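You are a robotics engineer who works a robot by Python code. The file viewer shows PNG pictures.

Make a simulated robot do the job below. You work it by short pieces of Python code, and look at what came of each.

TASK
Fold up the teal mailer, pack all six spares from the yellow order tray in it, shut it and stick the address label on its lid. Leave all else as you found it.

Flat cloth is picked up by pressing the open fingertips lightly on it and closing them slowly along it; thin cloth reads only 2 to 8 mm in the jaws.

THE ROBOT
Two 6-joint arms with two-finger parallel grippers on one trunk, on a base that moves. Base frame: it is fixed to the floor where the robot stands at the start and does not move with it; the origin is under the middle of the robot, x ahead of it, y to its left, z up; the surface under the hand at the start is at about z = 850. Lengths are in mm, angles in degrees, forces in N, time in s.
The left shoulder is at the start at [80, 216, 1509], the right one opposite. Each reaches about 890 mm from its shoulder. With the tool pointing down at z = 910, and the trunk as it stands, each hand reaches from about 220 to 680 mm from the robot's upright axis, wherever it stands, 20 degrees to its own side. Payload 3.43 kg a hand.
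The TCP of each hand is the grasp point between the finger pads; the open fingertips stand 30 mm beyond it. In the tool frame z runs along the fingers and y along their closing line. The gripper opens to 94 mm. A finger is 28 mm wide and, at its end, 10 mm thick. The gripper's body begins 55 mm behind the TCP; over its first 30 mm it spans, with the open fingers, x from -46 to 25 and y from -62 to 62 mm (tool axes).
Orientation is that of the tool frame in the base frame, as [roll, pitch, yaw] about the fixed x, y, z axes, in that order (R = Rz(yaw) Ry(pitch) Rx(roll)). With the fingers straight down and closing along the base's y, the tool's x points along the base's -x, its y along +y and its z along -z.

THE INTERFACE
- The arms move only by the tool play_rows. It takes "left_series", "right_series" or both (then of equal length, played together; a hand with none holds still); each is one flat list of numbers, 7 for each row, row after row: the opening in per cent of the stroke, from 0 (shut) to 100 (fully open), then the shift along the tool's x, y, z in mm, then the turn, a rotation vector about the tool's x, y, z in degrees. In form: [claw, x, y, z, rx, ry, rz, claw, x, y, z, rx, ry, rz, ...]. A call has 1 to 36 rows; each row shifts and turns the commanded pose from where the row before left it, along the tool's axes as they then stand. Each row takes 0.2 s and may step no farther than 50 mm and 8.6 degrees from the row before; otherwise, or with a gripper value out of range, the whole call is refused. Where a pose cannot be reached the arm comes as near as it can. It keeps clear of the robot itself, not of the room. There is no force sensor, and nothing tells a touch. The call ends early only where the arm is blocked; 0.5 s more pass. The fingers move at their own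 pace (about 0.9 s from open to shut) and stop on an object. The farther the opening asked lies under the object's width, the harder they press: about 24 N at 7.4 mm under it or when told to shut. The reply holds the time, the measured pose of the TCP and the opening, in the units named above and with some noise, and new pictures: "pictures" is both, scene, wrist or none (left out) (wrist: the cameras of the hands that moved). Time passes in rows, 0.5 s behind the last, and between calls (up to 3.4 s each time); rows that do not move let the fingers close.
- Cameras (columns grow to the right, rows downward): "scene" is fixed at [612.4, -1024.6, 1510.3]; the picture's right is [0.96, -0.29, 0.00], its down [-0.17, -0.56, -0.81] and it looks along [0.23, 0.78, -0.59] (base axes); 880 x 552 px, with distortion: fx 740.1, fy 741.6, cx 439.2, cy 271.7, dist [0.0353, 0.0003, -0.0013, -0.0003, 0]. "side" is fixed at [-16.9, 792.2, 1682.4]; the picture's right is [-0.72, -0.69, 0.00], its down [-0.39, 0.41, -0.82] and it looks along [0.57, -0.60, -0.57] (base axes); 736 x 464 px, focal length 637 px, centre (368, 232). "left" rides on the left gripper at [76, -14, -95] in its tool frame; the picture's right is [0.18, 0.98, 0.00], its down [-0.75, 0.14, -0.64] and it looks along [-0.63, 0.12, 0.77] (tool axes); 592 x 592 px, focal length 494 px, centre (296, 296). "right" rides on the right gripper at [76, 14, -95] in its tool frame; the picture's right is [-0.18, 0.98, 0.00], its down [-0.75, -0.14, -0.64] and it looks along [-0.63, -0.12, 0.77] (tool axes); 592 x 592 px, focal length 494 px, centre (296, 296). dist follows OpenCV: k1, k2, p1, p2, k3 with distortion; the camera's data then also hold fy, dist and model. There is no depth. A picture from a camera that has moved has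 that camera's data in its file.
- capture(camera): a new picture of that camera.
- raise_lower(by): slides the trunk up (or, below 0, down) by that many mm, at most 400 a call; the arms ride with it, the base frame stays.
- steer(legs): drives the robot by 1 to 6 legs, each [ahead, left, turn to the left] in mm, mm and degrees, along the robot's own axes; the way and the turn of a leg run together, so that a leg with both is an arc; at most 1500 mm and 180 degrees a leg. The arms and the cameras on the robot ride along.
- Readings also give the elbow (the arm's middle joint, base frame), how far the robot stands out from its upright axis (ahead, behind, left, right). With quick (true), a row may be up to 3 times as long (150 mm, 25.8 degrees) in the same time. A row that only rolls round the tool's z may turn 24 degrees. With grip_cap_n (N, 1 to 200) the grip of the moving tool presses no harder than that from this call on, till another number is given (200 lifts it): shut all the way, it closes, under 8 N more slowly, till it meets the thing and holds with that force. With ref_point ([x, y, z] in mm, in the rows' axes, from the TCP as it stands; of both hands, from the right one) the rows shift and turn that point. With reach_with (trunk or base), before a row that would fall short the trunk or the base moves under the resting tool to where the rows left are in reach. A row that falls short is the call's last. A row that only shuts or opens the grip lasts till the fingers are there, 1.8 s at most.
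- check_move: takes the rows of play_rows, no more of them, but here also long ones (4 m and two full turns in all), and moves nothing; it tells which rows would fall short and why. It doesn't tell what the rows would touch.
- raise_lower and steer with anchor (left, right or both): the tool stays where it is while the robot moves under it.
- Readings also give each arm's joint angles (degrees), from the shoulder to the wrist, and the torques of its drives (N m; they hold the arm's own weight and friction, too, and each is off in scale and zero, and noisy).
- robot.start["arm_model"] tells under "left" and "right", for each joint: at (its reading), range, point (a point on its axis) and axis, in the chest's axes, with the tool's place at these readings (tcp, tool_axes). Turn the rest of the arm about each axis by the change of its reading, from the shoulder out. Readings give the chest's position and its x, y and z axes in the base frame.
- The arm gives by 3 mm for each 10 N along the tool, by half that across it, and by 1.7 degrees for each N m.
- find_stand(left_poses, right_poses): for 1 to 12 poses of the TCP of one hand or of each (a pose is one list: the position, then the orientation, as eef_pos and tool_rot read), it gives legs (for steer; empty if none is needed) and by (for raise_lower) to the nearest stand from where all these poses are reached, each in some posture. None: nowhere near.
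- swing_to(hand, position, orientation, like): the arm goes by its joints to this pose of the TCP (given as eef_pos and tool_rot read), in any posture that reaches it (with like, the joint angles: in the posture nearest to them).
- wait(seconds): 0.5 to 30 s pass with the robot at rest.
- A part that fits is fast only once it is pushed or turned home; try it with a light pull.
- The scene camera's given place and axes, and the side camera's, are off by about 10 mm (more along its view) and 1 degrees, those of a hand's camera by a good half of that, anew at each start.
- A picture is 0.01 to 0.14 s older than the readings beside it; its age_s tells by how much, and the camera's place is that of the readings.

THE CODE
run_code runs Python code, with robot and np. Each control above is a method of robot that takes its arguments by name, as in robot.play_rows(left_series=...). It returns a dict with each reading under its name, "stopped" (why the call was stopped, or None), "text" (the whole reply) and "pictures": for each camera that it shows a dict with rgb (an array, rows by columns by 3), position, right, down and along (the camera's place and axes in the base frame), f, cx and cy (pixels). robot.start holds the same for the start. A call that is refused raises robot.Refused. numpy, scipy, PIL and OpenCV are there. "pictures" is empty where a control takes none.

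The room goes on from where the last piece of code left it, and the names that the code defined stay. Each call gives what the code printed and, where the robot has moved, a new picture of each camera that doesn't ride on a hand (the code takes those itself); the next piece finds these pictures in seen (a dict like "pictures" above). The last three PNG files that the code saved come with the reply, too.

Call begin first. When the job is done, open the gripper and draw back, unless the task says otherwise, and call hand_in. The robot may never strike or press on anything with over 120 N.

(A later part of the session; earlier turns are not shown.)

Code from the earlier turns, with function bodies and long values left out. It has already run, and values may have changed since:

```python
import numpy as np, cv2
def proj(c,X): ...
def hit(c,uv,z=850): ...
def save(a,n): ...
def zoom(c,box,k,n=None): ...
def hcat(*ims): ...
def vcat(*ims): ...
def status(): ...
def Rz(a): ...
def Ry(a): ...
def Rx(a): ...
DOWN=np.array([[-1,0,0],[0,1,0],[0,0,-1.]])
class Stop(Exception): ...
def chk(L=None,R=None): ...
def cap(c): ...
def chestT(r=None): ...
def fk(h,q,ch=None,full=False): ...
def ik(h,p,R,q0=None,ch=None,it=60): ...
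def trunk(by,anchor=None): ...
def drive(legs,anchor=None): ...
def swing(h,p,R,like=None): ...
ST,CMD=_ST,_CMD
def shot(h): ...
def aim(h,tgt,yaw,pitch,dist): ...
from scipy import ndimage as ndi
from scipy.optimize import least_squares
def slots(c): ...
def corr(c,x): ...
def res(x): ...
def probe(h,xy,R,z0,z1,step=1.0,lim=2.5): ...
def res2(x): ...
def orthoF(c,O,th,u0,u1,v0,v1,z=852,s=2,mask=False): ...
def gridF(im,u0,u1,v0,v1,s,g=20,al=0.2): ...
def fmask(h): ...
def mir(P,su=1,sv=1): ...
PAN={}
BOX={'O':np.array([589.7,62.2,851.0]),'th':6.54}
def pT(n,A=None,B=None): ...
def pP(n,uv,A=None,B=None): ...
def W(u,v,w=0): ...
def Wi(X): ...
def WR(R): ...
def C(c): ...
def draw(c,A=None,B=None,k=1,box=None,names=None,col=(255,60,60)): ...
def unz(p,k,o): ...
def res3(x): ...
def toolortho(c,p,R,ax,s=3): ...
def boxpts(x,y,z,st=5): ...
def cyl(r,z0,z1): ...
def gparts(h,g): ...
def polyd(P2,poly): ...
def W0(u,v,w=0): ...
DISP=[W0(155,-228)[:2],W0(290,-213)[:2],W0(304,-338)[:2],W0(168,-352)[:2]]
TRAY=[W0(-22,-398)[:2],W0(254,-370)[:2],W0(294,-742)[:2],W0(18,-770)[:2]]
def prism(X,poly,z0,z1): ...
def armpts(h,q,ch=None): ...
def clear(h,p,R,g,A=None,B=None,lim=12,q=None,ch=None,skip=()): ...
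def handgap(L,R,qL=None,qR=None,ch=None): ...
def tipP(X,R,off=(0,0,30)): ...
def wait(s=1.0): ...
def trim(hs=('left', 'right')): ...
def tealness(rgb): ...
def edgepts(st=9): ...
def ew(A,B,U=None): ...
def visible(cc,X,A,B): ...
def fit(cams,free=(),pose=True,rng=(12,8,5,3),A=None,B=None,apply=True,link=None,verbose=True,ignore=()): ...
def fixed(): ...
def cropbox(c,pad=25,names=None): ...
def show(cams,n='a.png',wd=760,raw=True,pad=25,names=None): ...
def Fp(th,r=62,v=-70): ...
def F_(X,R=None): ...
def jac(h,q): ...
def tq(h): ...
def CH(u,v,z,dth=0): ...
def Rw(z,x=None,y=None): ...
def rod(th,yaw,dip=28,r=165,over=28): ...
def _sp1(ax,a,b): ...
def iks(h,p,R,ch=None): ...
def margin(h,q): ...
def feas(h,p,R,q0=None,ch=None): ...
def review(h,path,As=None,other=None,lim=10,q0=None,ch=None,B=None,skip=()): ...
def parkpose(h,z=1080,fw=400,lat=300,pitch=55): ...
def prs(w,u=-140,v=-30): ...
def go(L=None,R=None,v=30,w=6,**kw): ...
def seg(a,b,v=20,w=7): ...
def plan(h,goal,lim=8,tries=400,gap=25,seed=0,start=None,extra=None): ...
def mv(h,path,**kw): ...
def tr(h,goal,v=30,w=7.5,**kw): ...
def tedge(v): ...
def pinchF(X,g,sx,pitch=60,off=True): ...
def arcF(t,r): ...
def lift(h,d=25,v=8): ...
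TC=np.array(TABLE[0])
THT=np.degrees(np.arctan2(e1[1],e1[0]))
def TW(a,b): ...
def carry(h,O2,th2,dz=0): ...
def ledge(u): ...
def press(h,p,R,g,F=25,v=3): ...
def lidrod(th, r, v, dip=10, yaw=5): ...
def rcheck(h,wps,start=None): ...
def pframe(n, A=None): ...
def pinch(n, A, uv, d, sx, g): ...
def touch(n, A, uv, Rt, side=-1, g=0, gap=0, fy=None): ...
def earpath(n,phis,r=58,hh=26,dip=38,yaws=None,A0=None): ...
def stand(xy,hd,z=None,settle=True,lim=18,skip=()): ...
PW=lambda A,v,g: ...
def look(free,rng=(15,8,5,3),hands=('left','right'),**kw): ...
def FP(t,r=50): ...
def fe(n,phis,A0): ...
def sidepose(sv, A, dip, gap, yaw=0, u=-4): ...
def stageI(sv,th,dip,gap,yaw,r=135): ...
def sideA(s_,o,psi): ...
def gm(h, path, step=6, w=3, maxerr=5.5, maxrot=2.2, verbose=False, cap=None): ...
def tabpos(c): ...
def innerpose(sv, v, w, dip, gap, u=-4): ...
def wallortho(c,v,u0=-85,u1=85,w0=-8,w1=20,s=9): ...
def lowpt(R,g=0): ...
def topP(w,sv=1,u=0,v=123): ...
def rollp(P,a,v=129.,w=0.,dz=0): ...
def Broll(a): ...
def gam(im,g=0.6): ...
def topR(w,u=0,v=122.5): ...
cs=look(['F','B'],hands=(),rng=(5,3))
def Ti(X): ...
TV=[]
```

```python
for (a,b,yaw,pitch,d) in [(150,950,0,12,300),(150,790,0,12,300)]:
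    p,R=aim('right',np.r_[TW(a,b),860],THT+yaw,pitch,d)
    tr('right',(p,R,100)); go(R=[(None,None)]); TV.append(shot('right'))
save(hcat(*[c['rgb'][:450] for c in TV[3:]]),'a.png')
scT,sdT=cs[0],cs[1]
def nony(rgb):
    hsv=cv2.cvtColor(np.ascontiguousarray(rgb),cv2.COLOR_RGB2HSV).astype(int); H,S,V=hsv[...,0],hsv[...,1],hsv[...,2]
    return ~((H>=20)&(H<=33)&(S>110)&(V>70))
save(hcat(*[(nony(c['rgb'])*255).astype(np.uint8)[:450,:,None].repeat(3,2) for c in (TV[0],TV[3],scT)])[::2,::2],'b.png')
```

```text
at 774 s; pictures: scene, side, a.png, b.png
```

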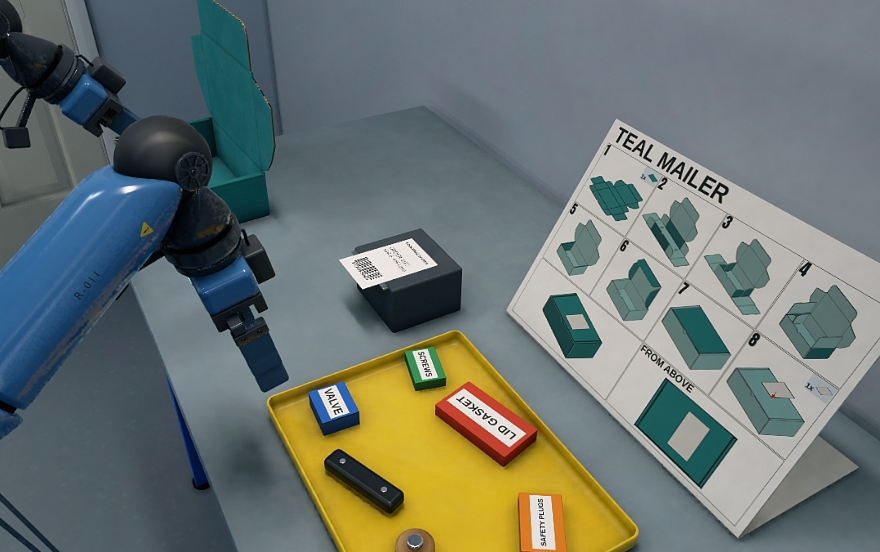

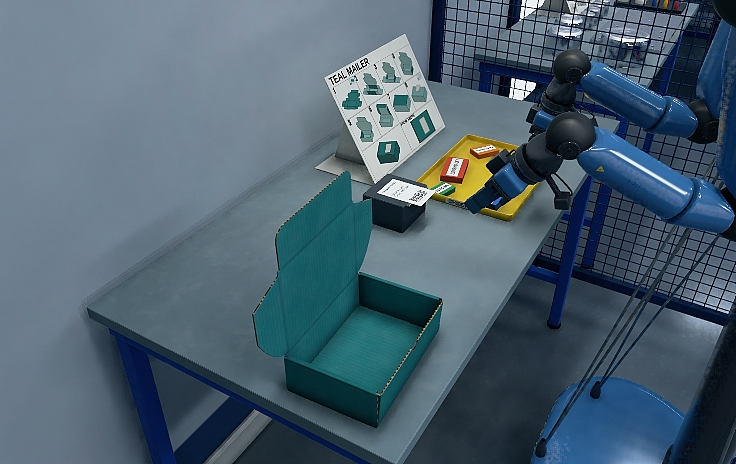

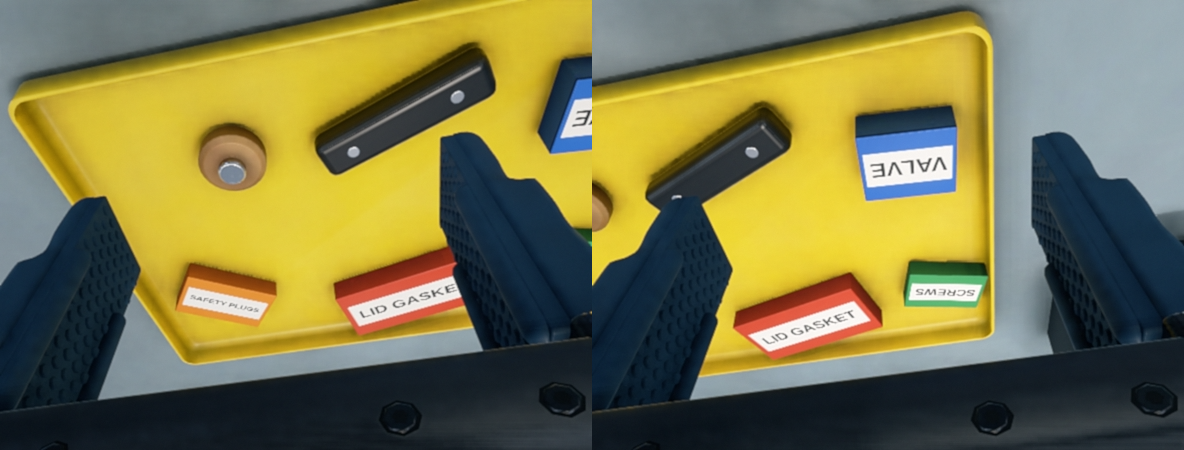

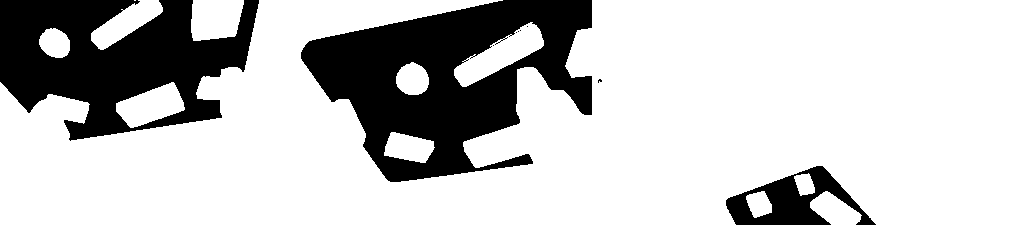

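```python
ZT=853.
def cub(x,z0=None):
    z0=ZT if z0 is None else z0
    P=np.array([[a*x[3]/2,b*x[4]/2,c_*x[5]] for c_ in (0,1) for a,b in ((-1,-1),(1,-1),(1,1),(-1,1))])
    return P@Rz(x[2]).T+[x[0],x[1],z0]
DIRS=np.array([[np.cos(t),np.sin(t)] for t in np.linspace(0,2*np.pi,36,endpoint=False)])
def blobs(c,X):
    m=ndi.binary_opening(nony(c['rgb']),iterations=1); lab,n=ndi.label(m); uv=np.round(proj(C(c),X)).astype(int); H,Wd=m.shape
    if not(0<=uv[0]<Wd and 0<=uv[1]<H): return None
    l=lab[uv[1],uv[0]]
    if l==0: return None
    yy,xx=np.nonzero(lab==l)
    if len(xx)>16000 or xx.min()==0 or yy.min()==0 or xx.max()==Wd-1 or yy.max()==H-1: return None
    return (np.c_[xx,yy]@DIRS.T).max(0)+0.4
IT={}
init={'valve':(334,405,(60,50,30),100),'screws':(425,366,(60,40,20),90),'gasket':(486,420,(115,60,22),120),'plugs':(541,520,(80,45,20),85),'handle':(364,478,(105,28,22),130),'knob':(414,545,(42,42,22),0)}
views=TV+[scT,sdT]
for k,(px,py,d,yw) in init.items():
    X=hit(C(scT),(px,py),875); obs=[(c,blobs(c,X-[0,0,5])) for c in views]; obs=[o for o in obs if o[1] is not None]
    def shape(x):
        if k!='knob': return cub(x)
        t=np.linspace(0,6.283,24); return np.vstack([np.c_[x[0]+r*np.cos(t),x[1]+r*np.sin(t),np.full(24,ZT+z)] for r,z in ((x[3]/2*.85,0),(x[3]/2,x[5]/2),(x[3]/2*.85,x[5]))])
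    def rs(x): return np.concatenate([((proj(C(c),shape(x))@DIRS.T).max(0)-s_)*(1 if c['hand']=='right' else .6) for c,s_ in obs]+[[(x[2]-yw)*0.001,(x[4]-d[1])*.001]])
    s_=least_squares(rs,np.r_[X[:2],yw,d],loss='soft_l1'); IT[k]=s_.x
    print(k,np.round(s_.x,1),'views',[c['hand'] for c,_ in obs],'rms %.2f'%np.sqrt(np.mean(s_.fun**2)),'ab',Ti(s_.x[:2]))
def drawit(c,k=1,box=None,items=None,z0=None):
    H,Wd=c['rgb'].shape[:2]; box=box or (0,0,Wd,H); im=zoom(c,box,k).copy()
    for n,x in (items or IT).items():
        uv=(proj(C(c),cub(x,z0))+.5-box[:2])*k-.5
        for a,b in [(0,1),(1,2),(2,3),(3,0),(4,5),(5,6),(6,7),(7,4),(0,4),(1,5),(2,6),(3,7)]:
            cv2.line(im,tuple(np.round(uv[a]*16).astype(int)),tuple(np.round(uv[b]*16).astype(int)),(255,0,255),1,cv2.LINE_AA,4)
    return im
save(vcat(hcat(drawit(TV[3],1.5,(0,0,592,400)),drawit(TV[4],1.5,(0,0,592,400))),hcat(drawit(scT,2.3,(260,320,640,552)),zoom(TV[3],(170,100,300,210),5))),'a.png')
```

```text
valve [ 689.5 -394.3   97.8   54.1   41.4   24.7] views ['right', 'scene'] rms 0.53 ab [152.8 765.1]
screws [ 814.5 -354.2   87.4   59.1   36.9   15.4] views ['right', 'right', 'scene'] rms 0.62 ab [283.5 753.7]
gasket [ 857.4 -462.9  117.   108.5   55.2   20.4] views ['right', 'right', 'scene'] rms 1.28 ab [301.4 869.2]
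plugs [ 865.  -610.5   69.6   68.9   45.    12.8] views ['right', 'right', 'side'] rms 0.79 ab [ 276.1 1014.7]
handle [ 700.4 -506.   125.2   94.3   18.2   17.3] views ['right', 'scene'] rms 1.15 ab [138.7 876.4]
knob [ 735.1 -598.4    0.    41.1   42.    12.8] views ['right', 'right'] rms 2.70 ab [152.1 974.2]
at 774 s; pictures: a.png
```

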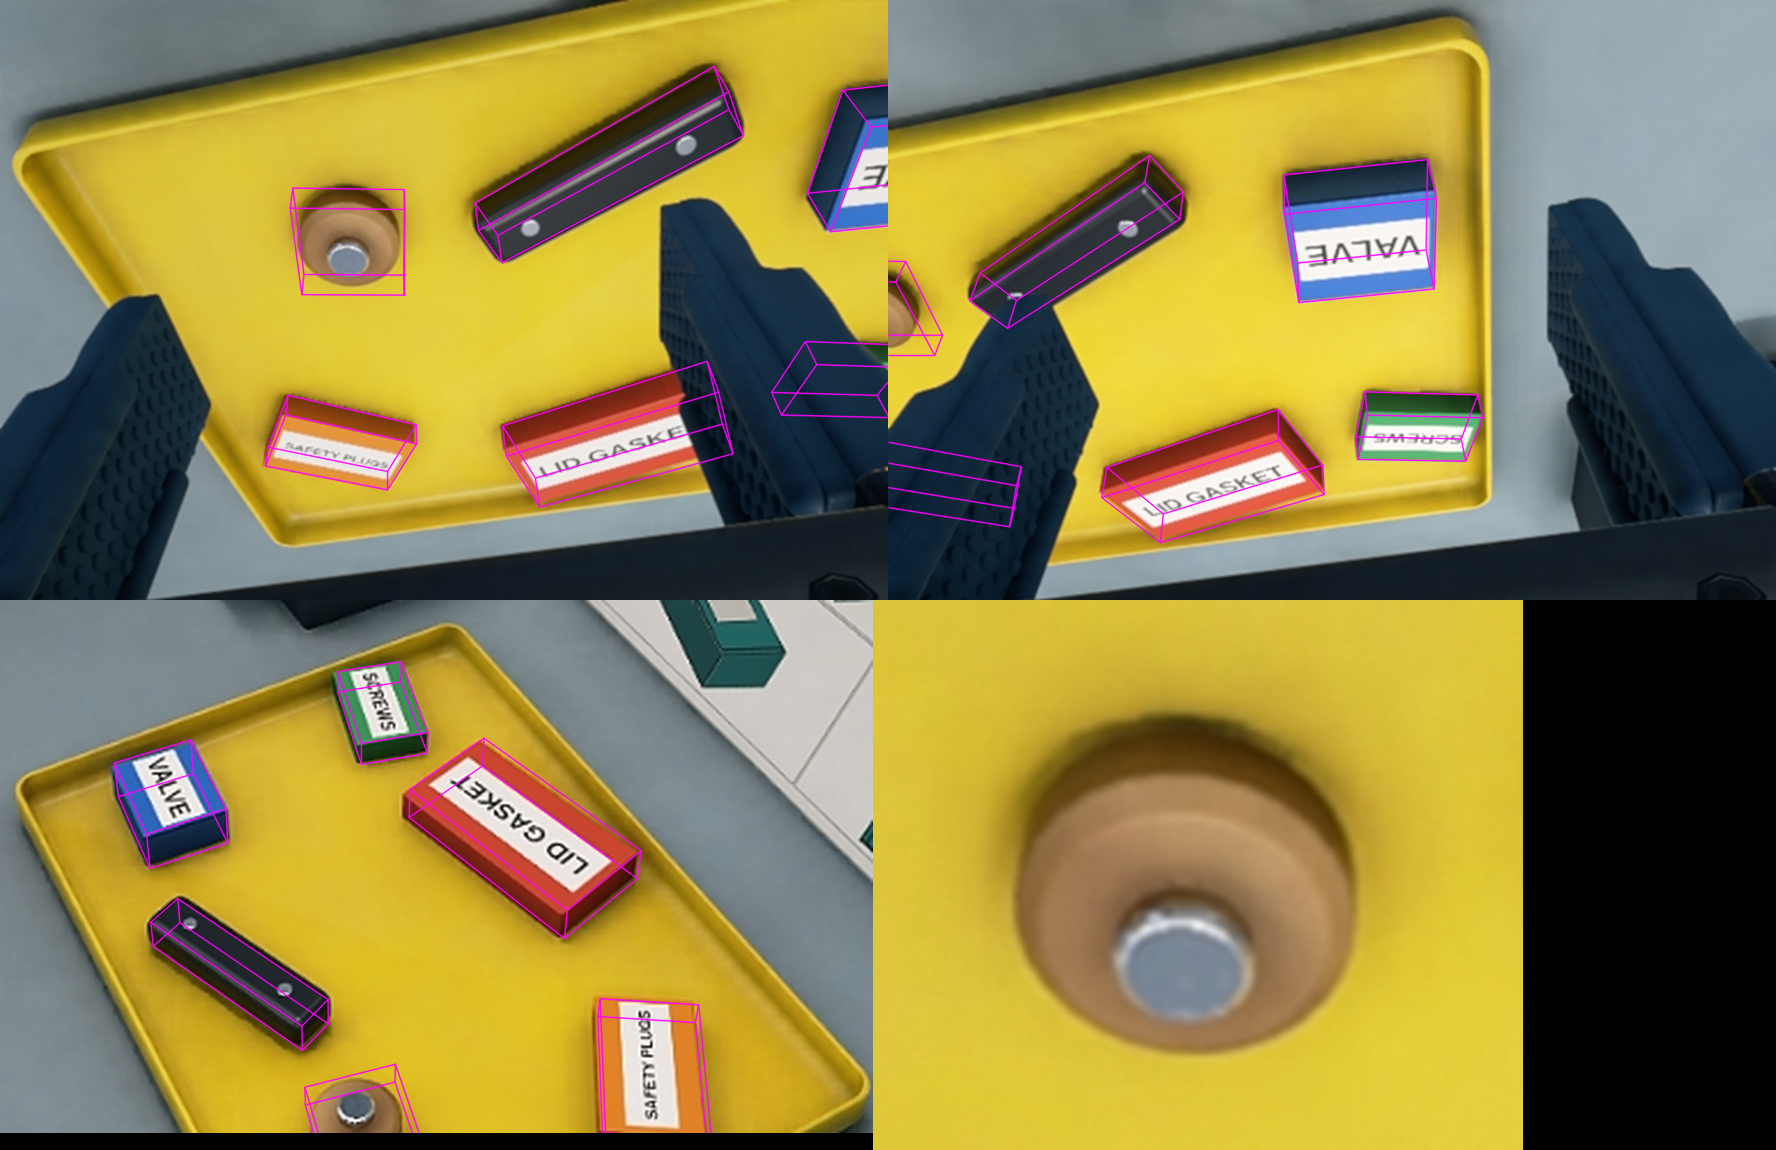

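```python
IT['handle'][3:6]=[96,22,18]; IT['knob'][2:6]=[THT,40,40,15]
REL={}
def gpose(k,pitch=12,flip=False,clr=2.5,z0=None):
    x=IT[k]; yaw=x[2]+(180 if flip else 0); R=Rz(yaw)@Ry(-pitch)@DOWN; z0=ZT if z0 is None else z0
    tipz=z0+clr+14*np.sin(np.radians(abs(pitch)))
    f=Rz(yaw)[:,0]; X=np.r_[x[:2],tipz]+f*np.tan(np.radians(pitch))*max(0,z0+x[5]/2-tipz)
    p=tipP(X,R); REL[k]=(Rz(yaw).T@(p-np.r_[x[:2],z0]),Rz(yaw).T@R)
    return (p,R,min(100,(x[4]+26)/0.94))
def hover(k,pitch=12,hh=45,**kw):
    G=gpose(k,pitch,**kw); up=(G[0]+[0,0,hh],G[1],G[2])
    tr('right',up); go(R=[(None,None)]*2); c=shot('right'); return G,c
def grab(G,cap=20,hh=60):
    go(R=[(G[0]+[0,0,14],G[1],G[2])],v=12)
    if not gm('right',[G],step=7,maxerr=4.5): raise Stop('guard')
    go(R=[(None,None,0)]*7,cap=cap); w0=ST['r']['right_grip_width']
    go(R=[(G[0]+[0,0,8],None)],v=4); go(R=[(G[0]+[0,0,hh],None)],v=14); print('width',w0,ST['r']['right_grip_width'])
tr('right',parkpose('right',1080,430,230,35))
stand(TW(-345,690),THT,1400)
for k in IT: G=gpose(k); print(k,feas('right',G[0],G[1]),feas('right',G[0]+[0,0,60],G[1])[0],clear('right',*G,lim=10))
G,c=hover('gasket'); save(drawit(c,1.5,(0,0,592,440)),'a.png')
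```

```text
trim left [0.1 0.8 0.5] [-0.  0. -0.] sd [0.7 0.7 0.5]
trim right [-0.6  1.2 -0.3] [-0.  0.  0.] sd [0.3 0.4 0.6]
stand [190.6, -424.8, 13.3] [190.1, -430.3, 1400.4]
valve (True, array([-12.5,  10.6,   0. ,  92.7,  11.6, -99.4, -70. ])) True {'f+/table': 5.5, 'f+/tray': 0.0, 'f-/table': 5.5, 'f-/tray': 0.0}
screws (True, array([-10.9,  32.1,   0. ,  60.1,  10.7, -86.8, -63.5])) True {'f+/table': 5.5, 'f+/tray': 0.0, 'f-/table': 5.5, 'f-/tray': 0.0}
gasket (True, array([   1.3,   39.8,    0. ,   46.4,   11.6,  -89.5, -105.7])) True {'f+/table': 5.5, 'f+/tray': 0.0, 'f-/table': 5.5, 'f-/tray': 0.0}
plugs (True, array([ 16.6,  30.1,   0. ,  63.5,  11.5, -90. , -72.8])) True {'f+/table': 5.5, 'f+/tray': 0.0, 'f-/table': 5.5, 'f-/tray': 0.0}
handle (True, array([   2.4,   10.3,    0. ,   93. ,   11.5, -108.1, -111.5])) False {'f+/table': 5.5, 'f+/tray': 0.0, 'f-/table': 5.5, 'f-/tray': 0.0}
knob (True, array([ 10.9,   3. ,   0. , 102.2,   2.2, -93.4, -10.4])) True {'f+/table': 5.5, 'f+/tray': 0.0, 'f-/table': 5.5, 'f-/tray': 0.0}
at 789 s; pictures: scene, side, a.png
```

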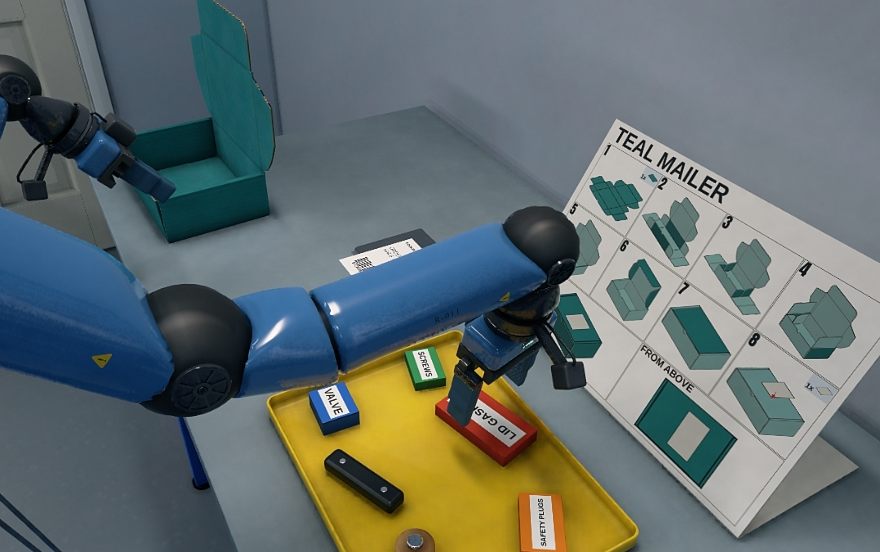

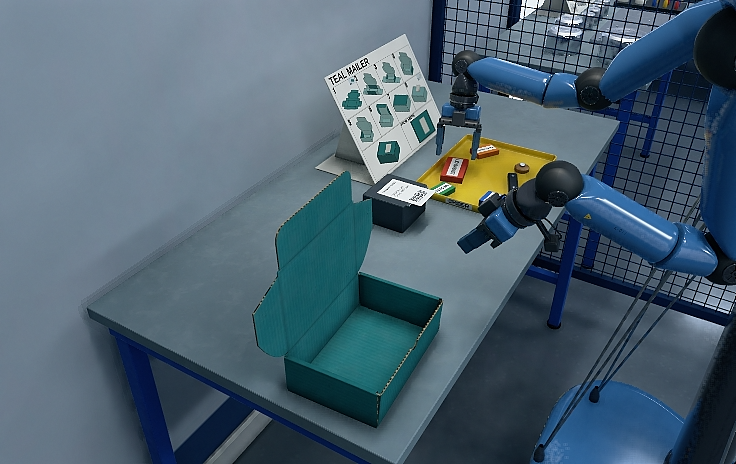

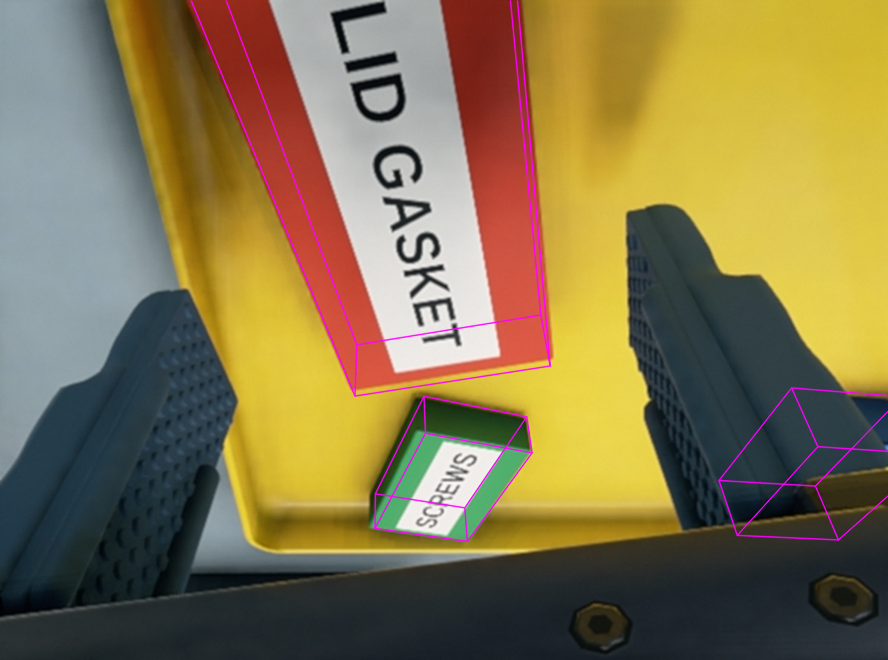

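```python
G=(G[0],G[1],(55+18)/0.94); grab(G); c=shot('right')
def hd(): return ST['r']['robot x, y, heading'][2]
def carrypose(): return parkpose('right',1010,420,200,28)
def trc(goal,zmin=None,**kw):
    z=min(CMD['right'][0][2],goal[0][2])-3 if zmin is None else zmin
    return tr('right',(goal[0],goal[1],CMD['right'][2]),v=22,w=6,extra=lambda x: x[0][2]>=z and Ti(x[0])[0]<320,**kw)
trc(carrypose())
SB=TW(-345,250); STR=TW(-345,690)
stand(SB,THT,1400)
cs=look(['F','B'],hands=(),rng=(6,4,3)); c2=shot('right')
save(hcat(c['rgb'][:440],c2['rgb'][:440]),'a.png')
```

```text
width 56.5 56.5
trim left [ 0.1  0.3 -0.2] [0. 0. 0.] sd [0.8 1.  0.5]
trim right [0.3 0.2 0.5] [ 0.1  0.1 -0. ] sd [0.1 0.9 0.7]
stand [93.6, -9.7, 12.7] [92.8, -11.8, 1401.2]
fit O [552.5 192.9] th 15.94 {'F': (85.7, 0.9), 'B': (88.4, 0.1)} n [378, 541] med 0.48
at 810 s; pictures: scene, side, a.png
```

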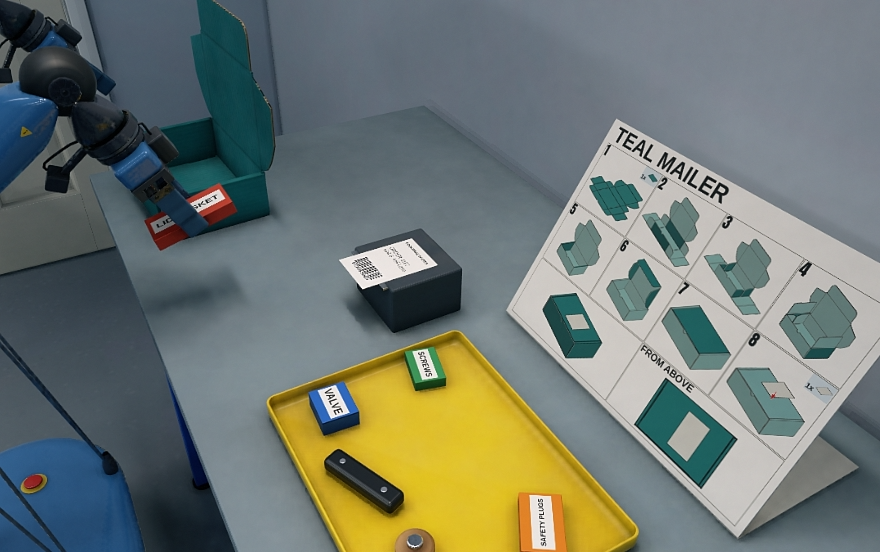

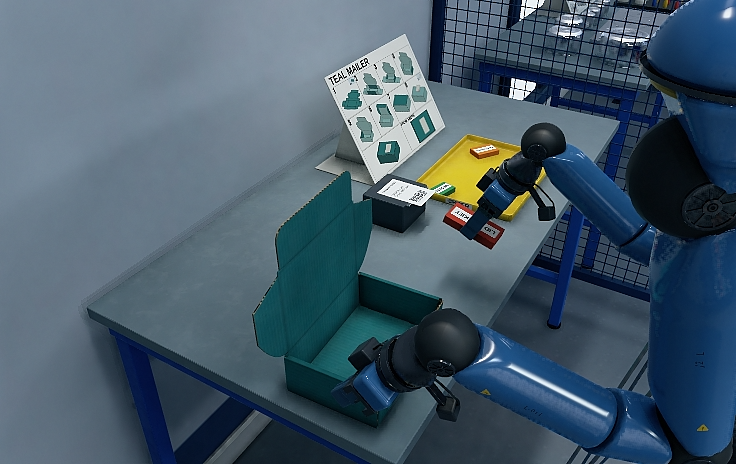

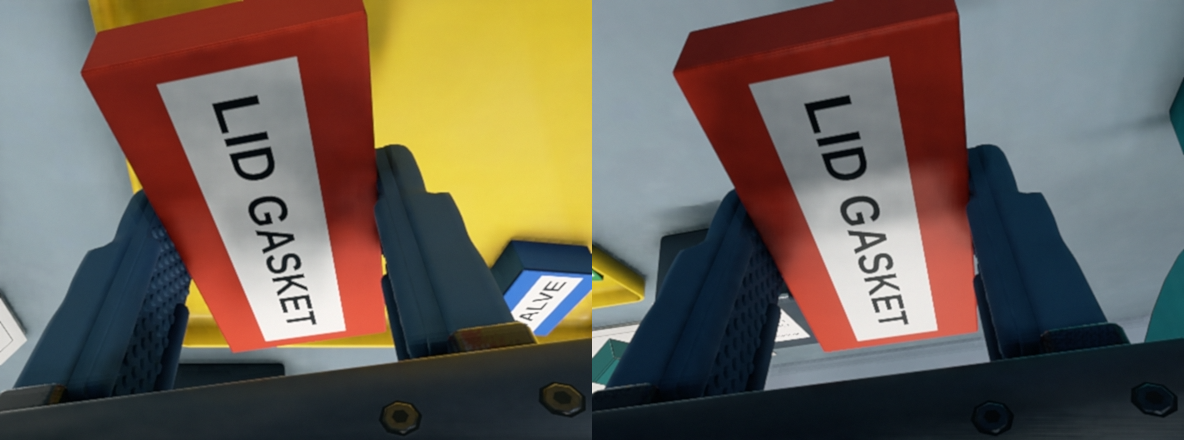

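```python
PLACED={}
def itempts(k,P):
    x=IT[k]; L=boxpts((-x[3]/2,x[3]/2),(-x[4]/2,x[4]/2),(0,x[5]),8); t,Rr=REL[k]
    return ((L-t)@Rr)@P[1].T+P[0]
def itemclear(k,P,skip=('base',)):
    X=itempts(k,P); best=(99,'')
    for n in PAN:
        if n in skip: continue
        Rp,t=pT(n); L=(X-t)@Rp; d=np.hypot(polyd(L[:,:2],PAN[n][3]),L[:,2]).min(); best=min(best,(round(float(d),1),n))
    return best
def ppose(k,u,v,w=3.3,dyaw=0,dp=0):
    D=Rz(BOX['th']+dyaw)@Ry(-dp); t,Rr=REL[k]; return (W(u,v,w)+D@t,D@Rr,CMD['right'][2])
def place(k,u,v,w=3.3,dyaw=0,op=9,tilt=10):
    P=ppose(k,u,v,w+0.6,dyaw); A=ppose(k,min(u,12)-4,v,112,dyaw,tilt); B=ppose(k,u,v,62,dyaw,tilt*0.3); Cc=ppose(k,u,v,w+14,dyaw)
    g=ST['r']['right_grip_width']/0.94
    for x in seg(A,B)+seg(B,Cc)+[P]:
        cl={a:b for a,b in clear('right',x[0],x[1],g+op/0.94,lim=5,skip=('base',)).items() if 'table' not in a}; ic=itemclear(k,x)
        if cl or ic[0]<5 or not feas('right',x[0],x[1])[0]: raise Stop('place %s %s %s'%(Wi(x[0]),cl,ic))
    tr('right',A,v=22,w=6,extra=lambda x:itemclear(k,x)[0]>12 and x[0][2]>965)
    go(R=[B,Cc],v=10,w=3)
    gm('right',[P],step=7,maxerr=4,verbose=True)
    go(R=[(None,None,g+op/0.94)]*4); c=shot('right')
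    go(R=[(P[0]+[0,0,32],None)],v=6); go(R=[(ppose(k,min(u,12)-4,v,100,dyaw,tilt)[:2])],v=14,w=4)
    PLACED[k]=np.r_[W(u,v)[:2],BOX['th']+dyaw,IT[k][3:]]; return c,shot('right')
c1,c2=place('gasket',10,62)
save(hcat(c1['rgb'][:440],drawit(c2,1,(0,0,592,440),PLACED,853.3)),'a.png')
```

```text
0 [ 5.  62.8 45.2] e [ 0.2  0.8 -0.2] 0.3 w 56.5
1 [ 5.7 61.8 39.5] e [ 0.9 -0.2  0.8] 0.3 w 56.5
at 822 s; pictures: scene, side, a.png
```

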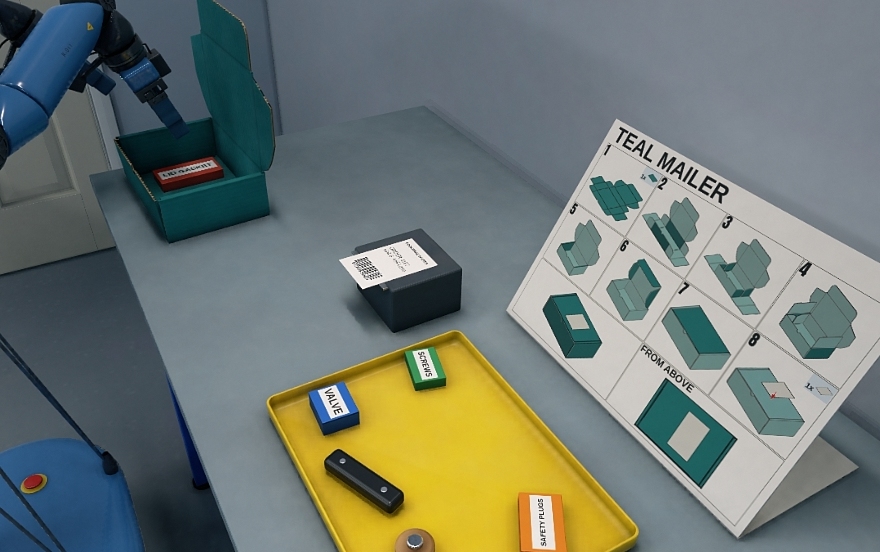

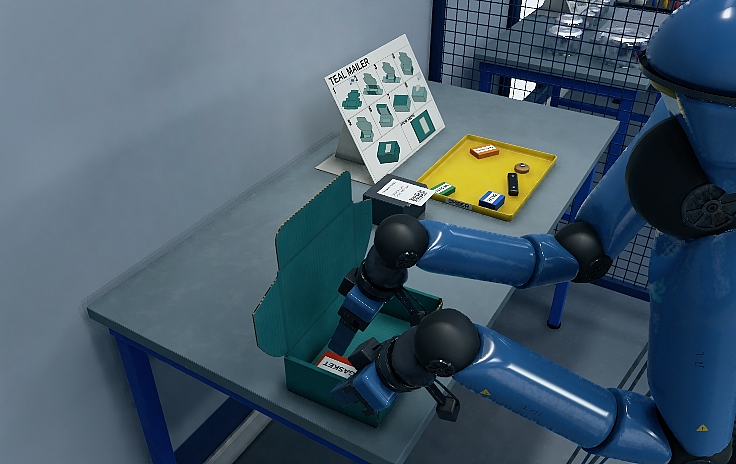

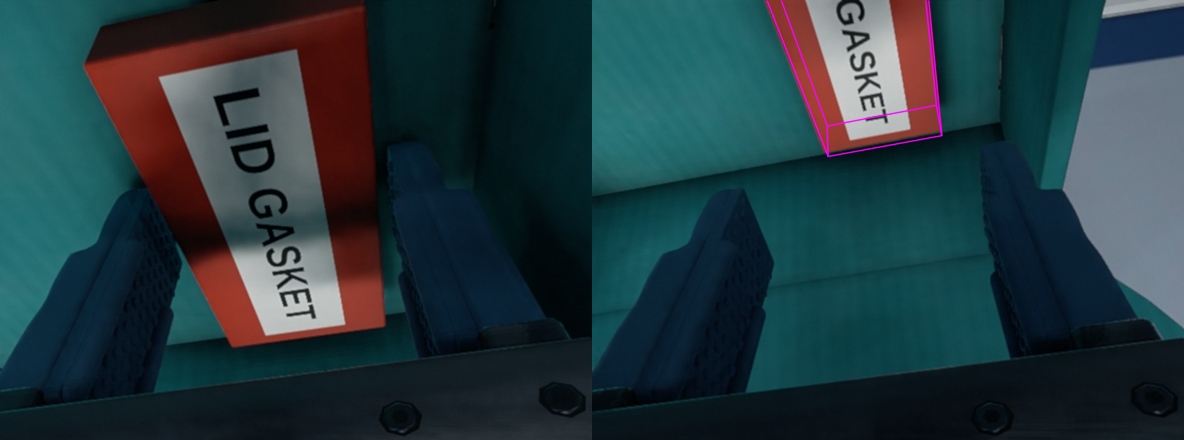

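```python
def fetch(k,pitch=12,z=1400,**kw):
    trc(carrypose()); stand(STR,THT,z)
    G,c=hover(k,pitch,**kw); im=drawit(c,1,(0,0,592,440),{k:IT[k]})
    grab(G); w=ST['r']['right_grip_width']
    if abs(w-IT[k][4])>6: save(hcat(im,shot('right')['rgb']),'a.png'); raise Stop('width')
    trc(carrypose()); stand(SB,THT,1400); look(['F','B'],hands=(),rng=(4,3))
    return im
im=fetch('plugs'); c0=shot('right')
c1,c2=place('plugs',34,-8)
save(vcat(hcat(im,c0['rgb'][:440]),hcat(c1['rgb'][:440],drawit(c2,1,(0,0,592,440),PLACED,853.3))),'a.png')
```

```text
trim left [-0.5 -0.  -0.1] [0. 0. 0.] sd [0.3 1.  0.4]
trim right [-0.3  0.1  0.6] [ 0.1  0.  -0. ] sd [0.5 0.6 0.6]
stand [183.7, -434.7, 12.7] [185.8, -435.3, 1400.0]
width 43.5 43.5
trim left [-0.2  0.3  0.7] [-0. -0. -0.] sd [0.5 0.4 0.3]
trim right [ 1.1  1.7 -0.1] [0.1 0.  0.1] sd [0.5 1.  0.5]
stand [90.7, -2.1, 12.9] [90.6, -2.9, 1399.7]
fit O [552.7 192.9] th 15.95 {'F': (86.0, 0.5), 'B': (88.4, 0.1)} n [440, 512] med 0.49
0 [26.2 -7.5 46. ] e [-1.8  0.5  0.6] 0.2 w 43.5
1 [26.4 -7.2 38.5] e [-1.6  0.8 -0.2] 0.2 w 43.5
at 870 s; pictures: scene, side, a.png
```

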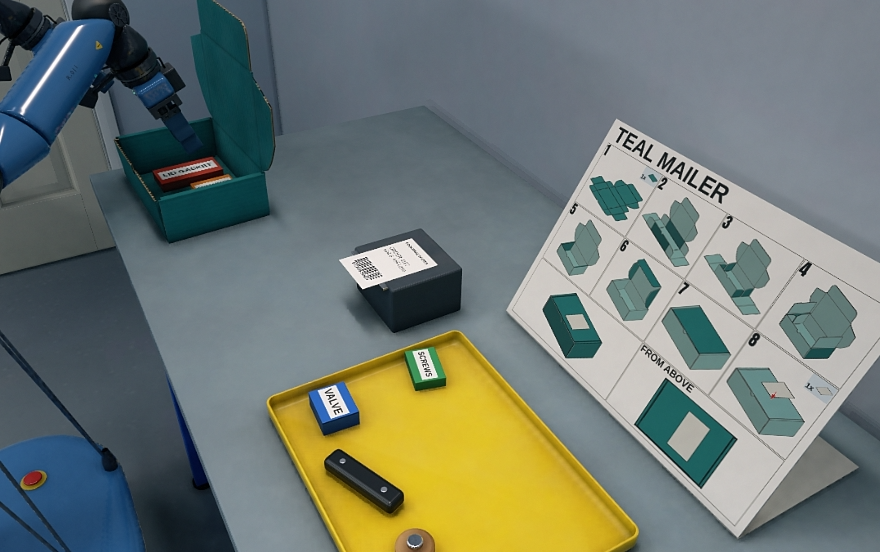

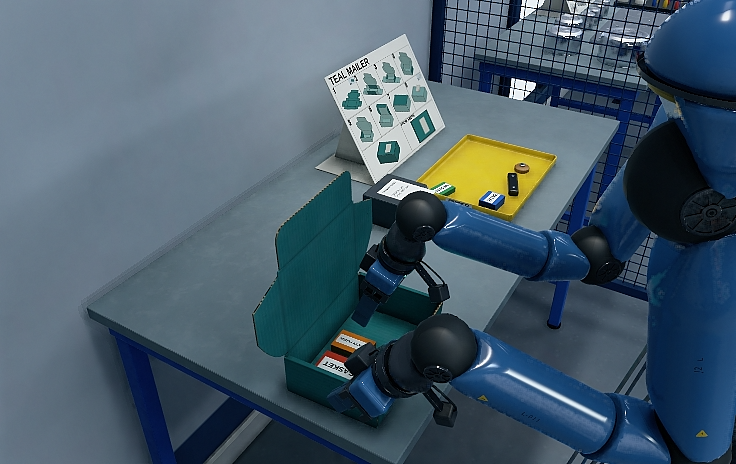

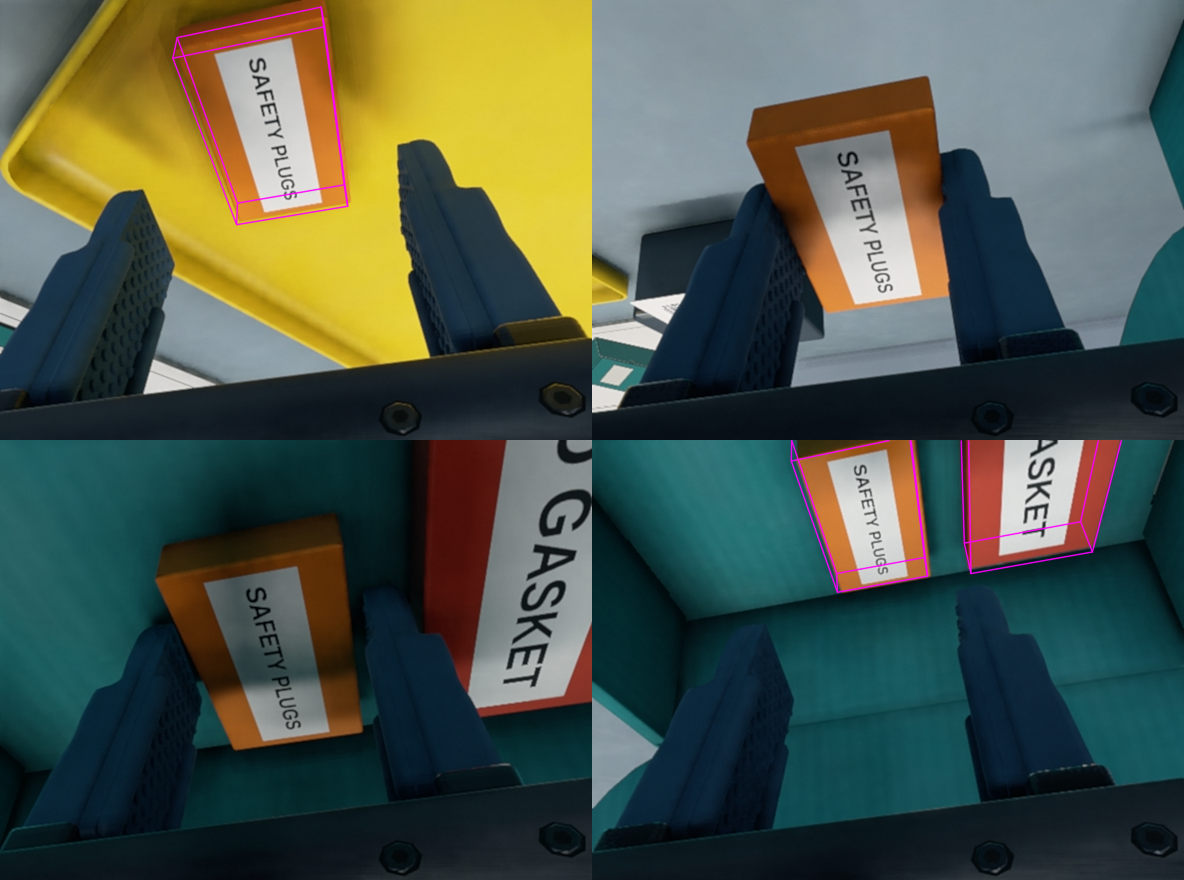

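```python
im=fetch('valve',6); c0=shot('right')
c1,c2=place('valve',-35,-7,tilt=14)
save(vcat(hcat(im,c0['rgb'][:440]),hcat(c1['rgb'][:440],drawit(c2,1,(0,0,592,440),PLACED,853.3))),'a.png')
```

```text
trim left [-0.3  0.1 -1. ] [-0. -0. -0.] sd [0.2 0.4 0.5]
trim right [0.4 0.7 0.1] [ 0. -0.  0.] sd [0.8 0.5 0.9]
stand [190.5, -432.4, 12.8] [188.9, -433.0, 1400.1]
width 44.6 44.6
trim left [-0.5  0.   1.2] [0. 0. 0.] sd [0.6 0.4 0.8]
trim right [-0.8  1.1 -0.3] [-0.   0.1 -0.1] sd [0.6 0.4 0.8]
stand [89.9, -1.4, 12.5] [89.8, -1.2, 1398.9]
fit O [552.9 193.1] th 15.90 {'F': (85.6, 0.5), 'B': (88.4, 0.1)} n [445, 514] med 0.50
0 [-37.9  -7.2  44.7] e [-0.6 -0.2  0.3] 0.2 w 44.6
1 [-37.9  -7.5  36.8] e [-0.6 -0.5 -0.9] 0.2 w 44.6
at 915 s; pictures: scene, side, a.png
```

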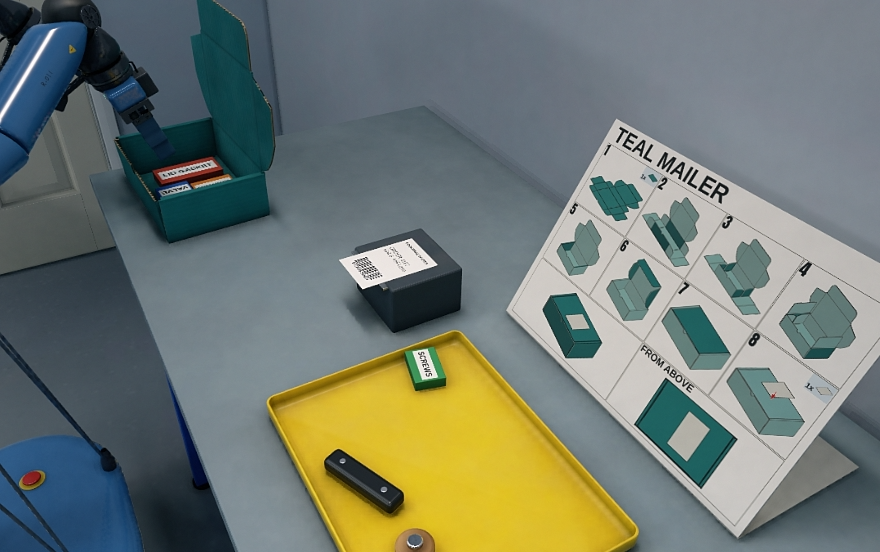

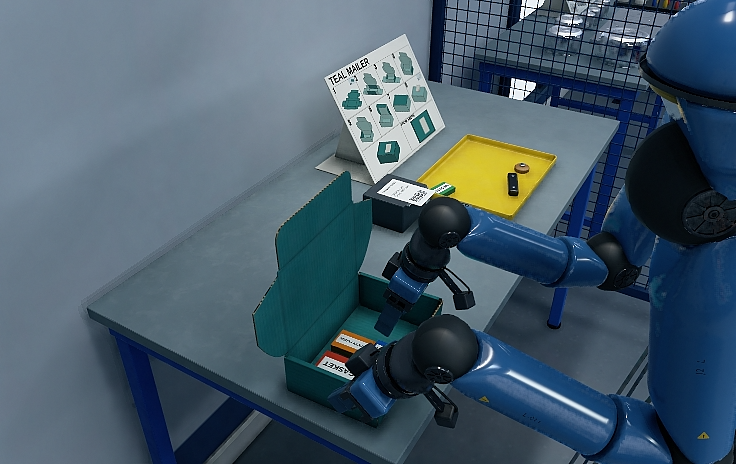

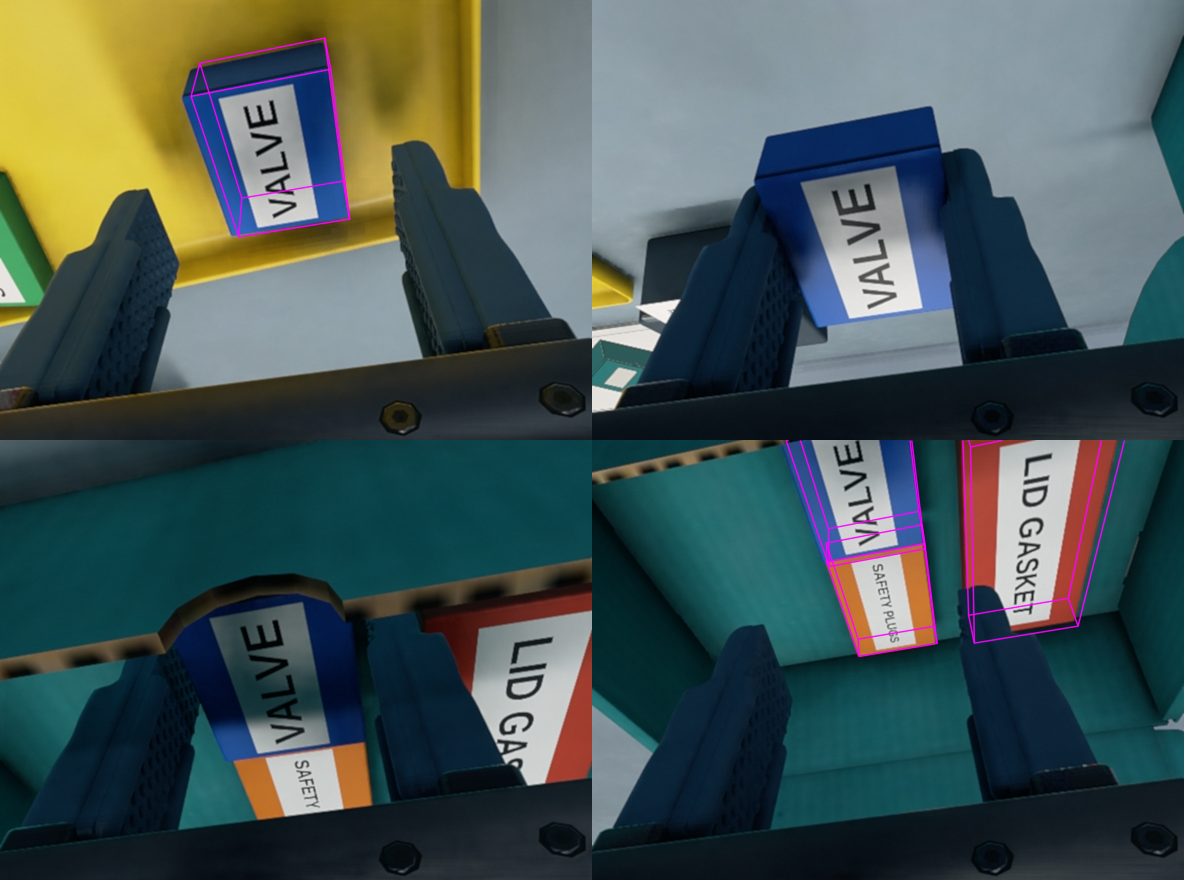

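```python
def fetch(k,pitch=12,z=1400,op=24,**kw):
    trc(carrypose()); stand(STR,THT,z)
    G,c=hover(k,pitch,**kw); im=drawit(c,1,(0,0,592,440),{k:IT[k]})
    G=(G[0],G[1],(IT[k][4]+op)/0.94); grab(G); w=ST['r']['right_grip_width']
    if abs(w-IT[k][4])>6: save(hcat(im,shot('right')['rgb']),'a.png'); raise Stop('width')
    trc(carrypose()); stand(SB,THT,1400); look(['F','B'],hands=(),rng=(4,3))
    return im
im=fetch('handle',12,op=17,flip=True); c0=shot('right')
c1,c2=place('handle',25,-68)
save(vcat(hcat(im,c0['rgb'][:440]),hcat(c1['rgb'][:440],drawit(c2,1,(0,0,592,440),PLACED,853.3))),'a.png')
```

```text
trim left [ 0.2 -2.6 -0.1] [-0.  -0.  -0.1] sd [0.6 0.6 0.3]
trim right [0.2 0.7 0.5] [0. 0. 0.] sd [0.4 0.6 0.3]
stand [184.6, -427.7, 12.8] [185.4, -428.9, 1400.5]
width 25.3 25.3
trim left [-0.5 -0.9  0.7] [-0.  0. -0.] sd [0.7 0.3 0.5]
trim right [0.7 0.7 0.1] [-0.  0.  0.] sd [0.6 0.9 0.6]
stand [95.4, -9.7, 13.0] [94.3, -7.1, 1399.3]
fit O [552.6 193.3] th 15.87 {'F': (86.7, 0.6), 'B': (88.4, 0.1)} n [431, 549] med 0.49
0 [ 18.4 -68.7  44.5] e [-1.1 -0.7 -0.9] 0.2 w 25.3
1 [ 18.4 -69.   38.7] e [-1.1 -1.   0. ] 0.2 w 25.3
at 960 s; pictures: scene, side, a.png
```

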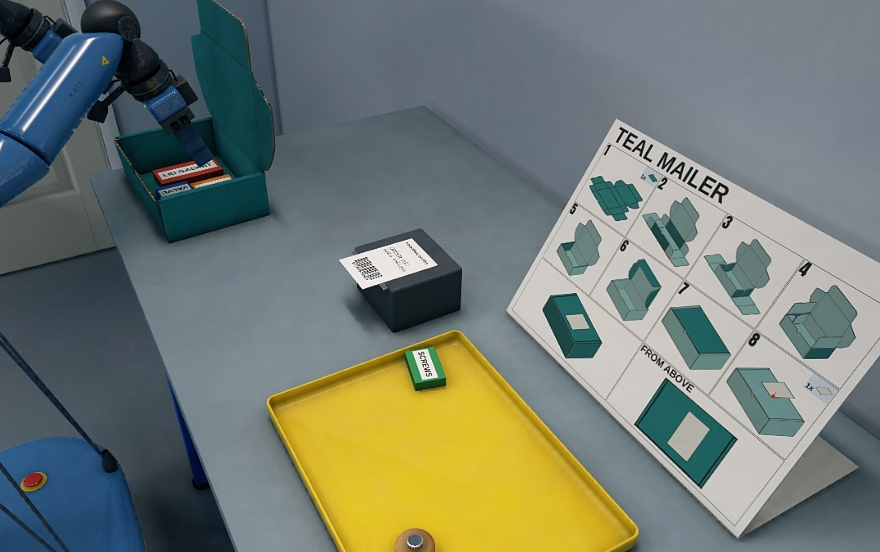

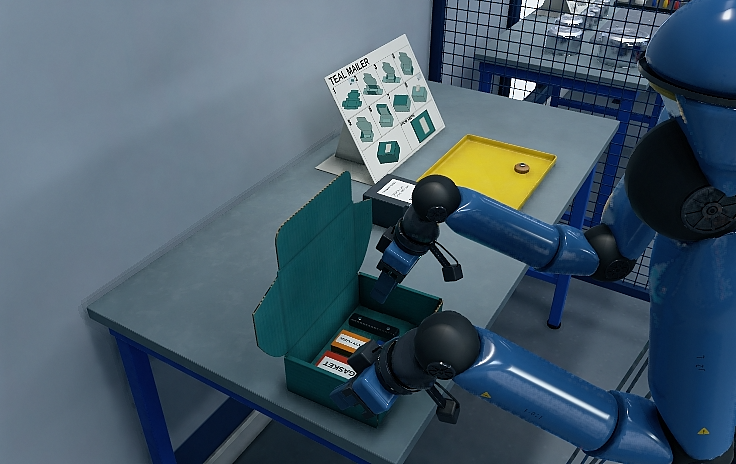

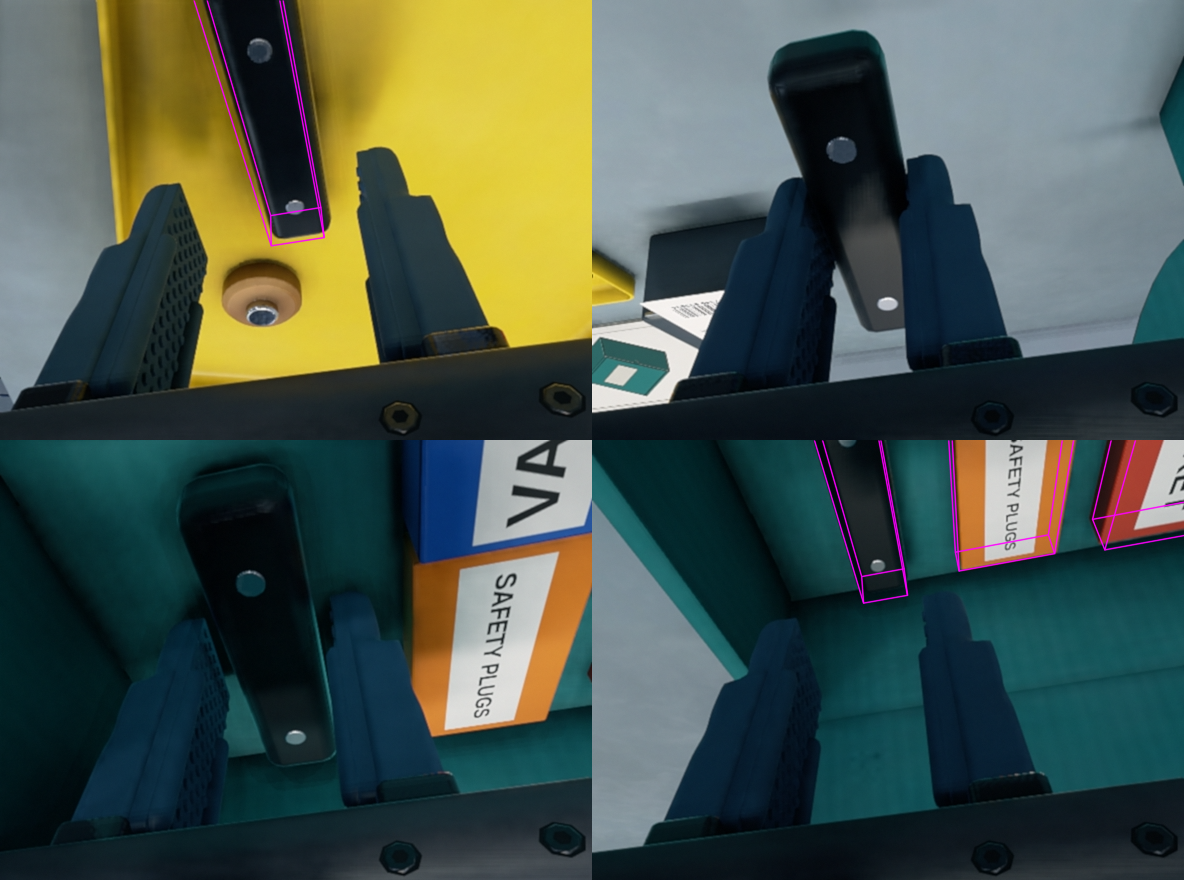

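```python
trc(carrypose()); stand(STR,THT,1400)
G,c=hover('knob',5,hh=40)
obs=[(cc,blobs(cc,np.r_[IT['knob'][:2],862])) for cc in [c]+TV]; obs=[o for o in obs if o[1] is not None]; print(len(obs))
t=np.linspace(0,6.283,24)
def kshape(x): return np.vstack([np.c_[x[0]+r*np.cos(t),x[1]+r*np.sin(t),np.full(24,ZT+z)] for r,z in ((x[2]*.9,0),(x[2],2),(x[2],x[3]),(8,x[4]))])
s_=least_squares(lambda x:np.concatenate([((proj(C(cc),kshape(x))@DIRS.T).max(0)-b) for cc,b in obs]+[[(x[4]-24)*.1]]),np.r_[IT['knob'][:2],19,11,24],loss='soft_l1'); print(s_.x,np.sqrt(np.mean(s_.fun**2)))
im=zoom(c,(100,0,492,300),3).copy()
for q in (proj(C(c),kshape(s_.x))+.5-[100,0])*3: cv2.circle(im,tuple(np.round(q).astype(int)),2,(255,0,255),-1)
save(im,'a.png')
```

```text
trim left [0.4 1.5 0.6] [-0.  0. -0.] sd [0.5 0.4 0.8]
trim right [ 0.5 -0.5  0.9] [-0.  -0.1 -0.1] sd [0.7 0.6 0.7]
stand [185.7, -425.5, 12.8] [184.2, -424.3, 1399.5]
3
[ 733.  -598.2   19.7   10.4   24. ] 2.9481489907635896
at 974 s; pictures: scene, side, a.png
```

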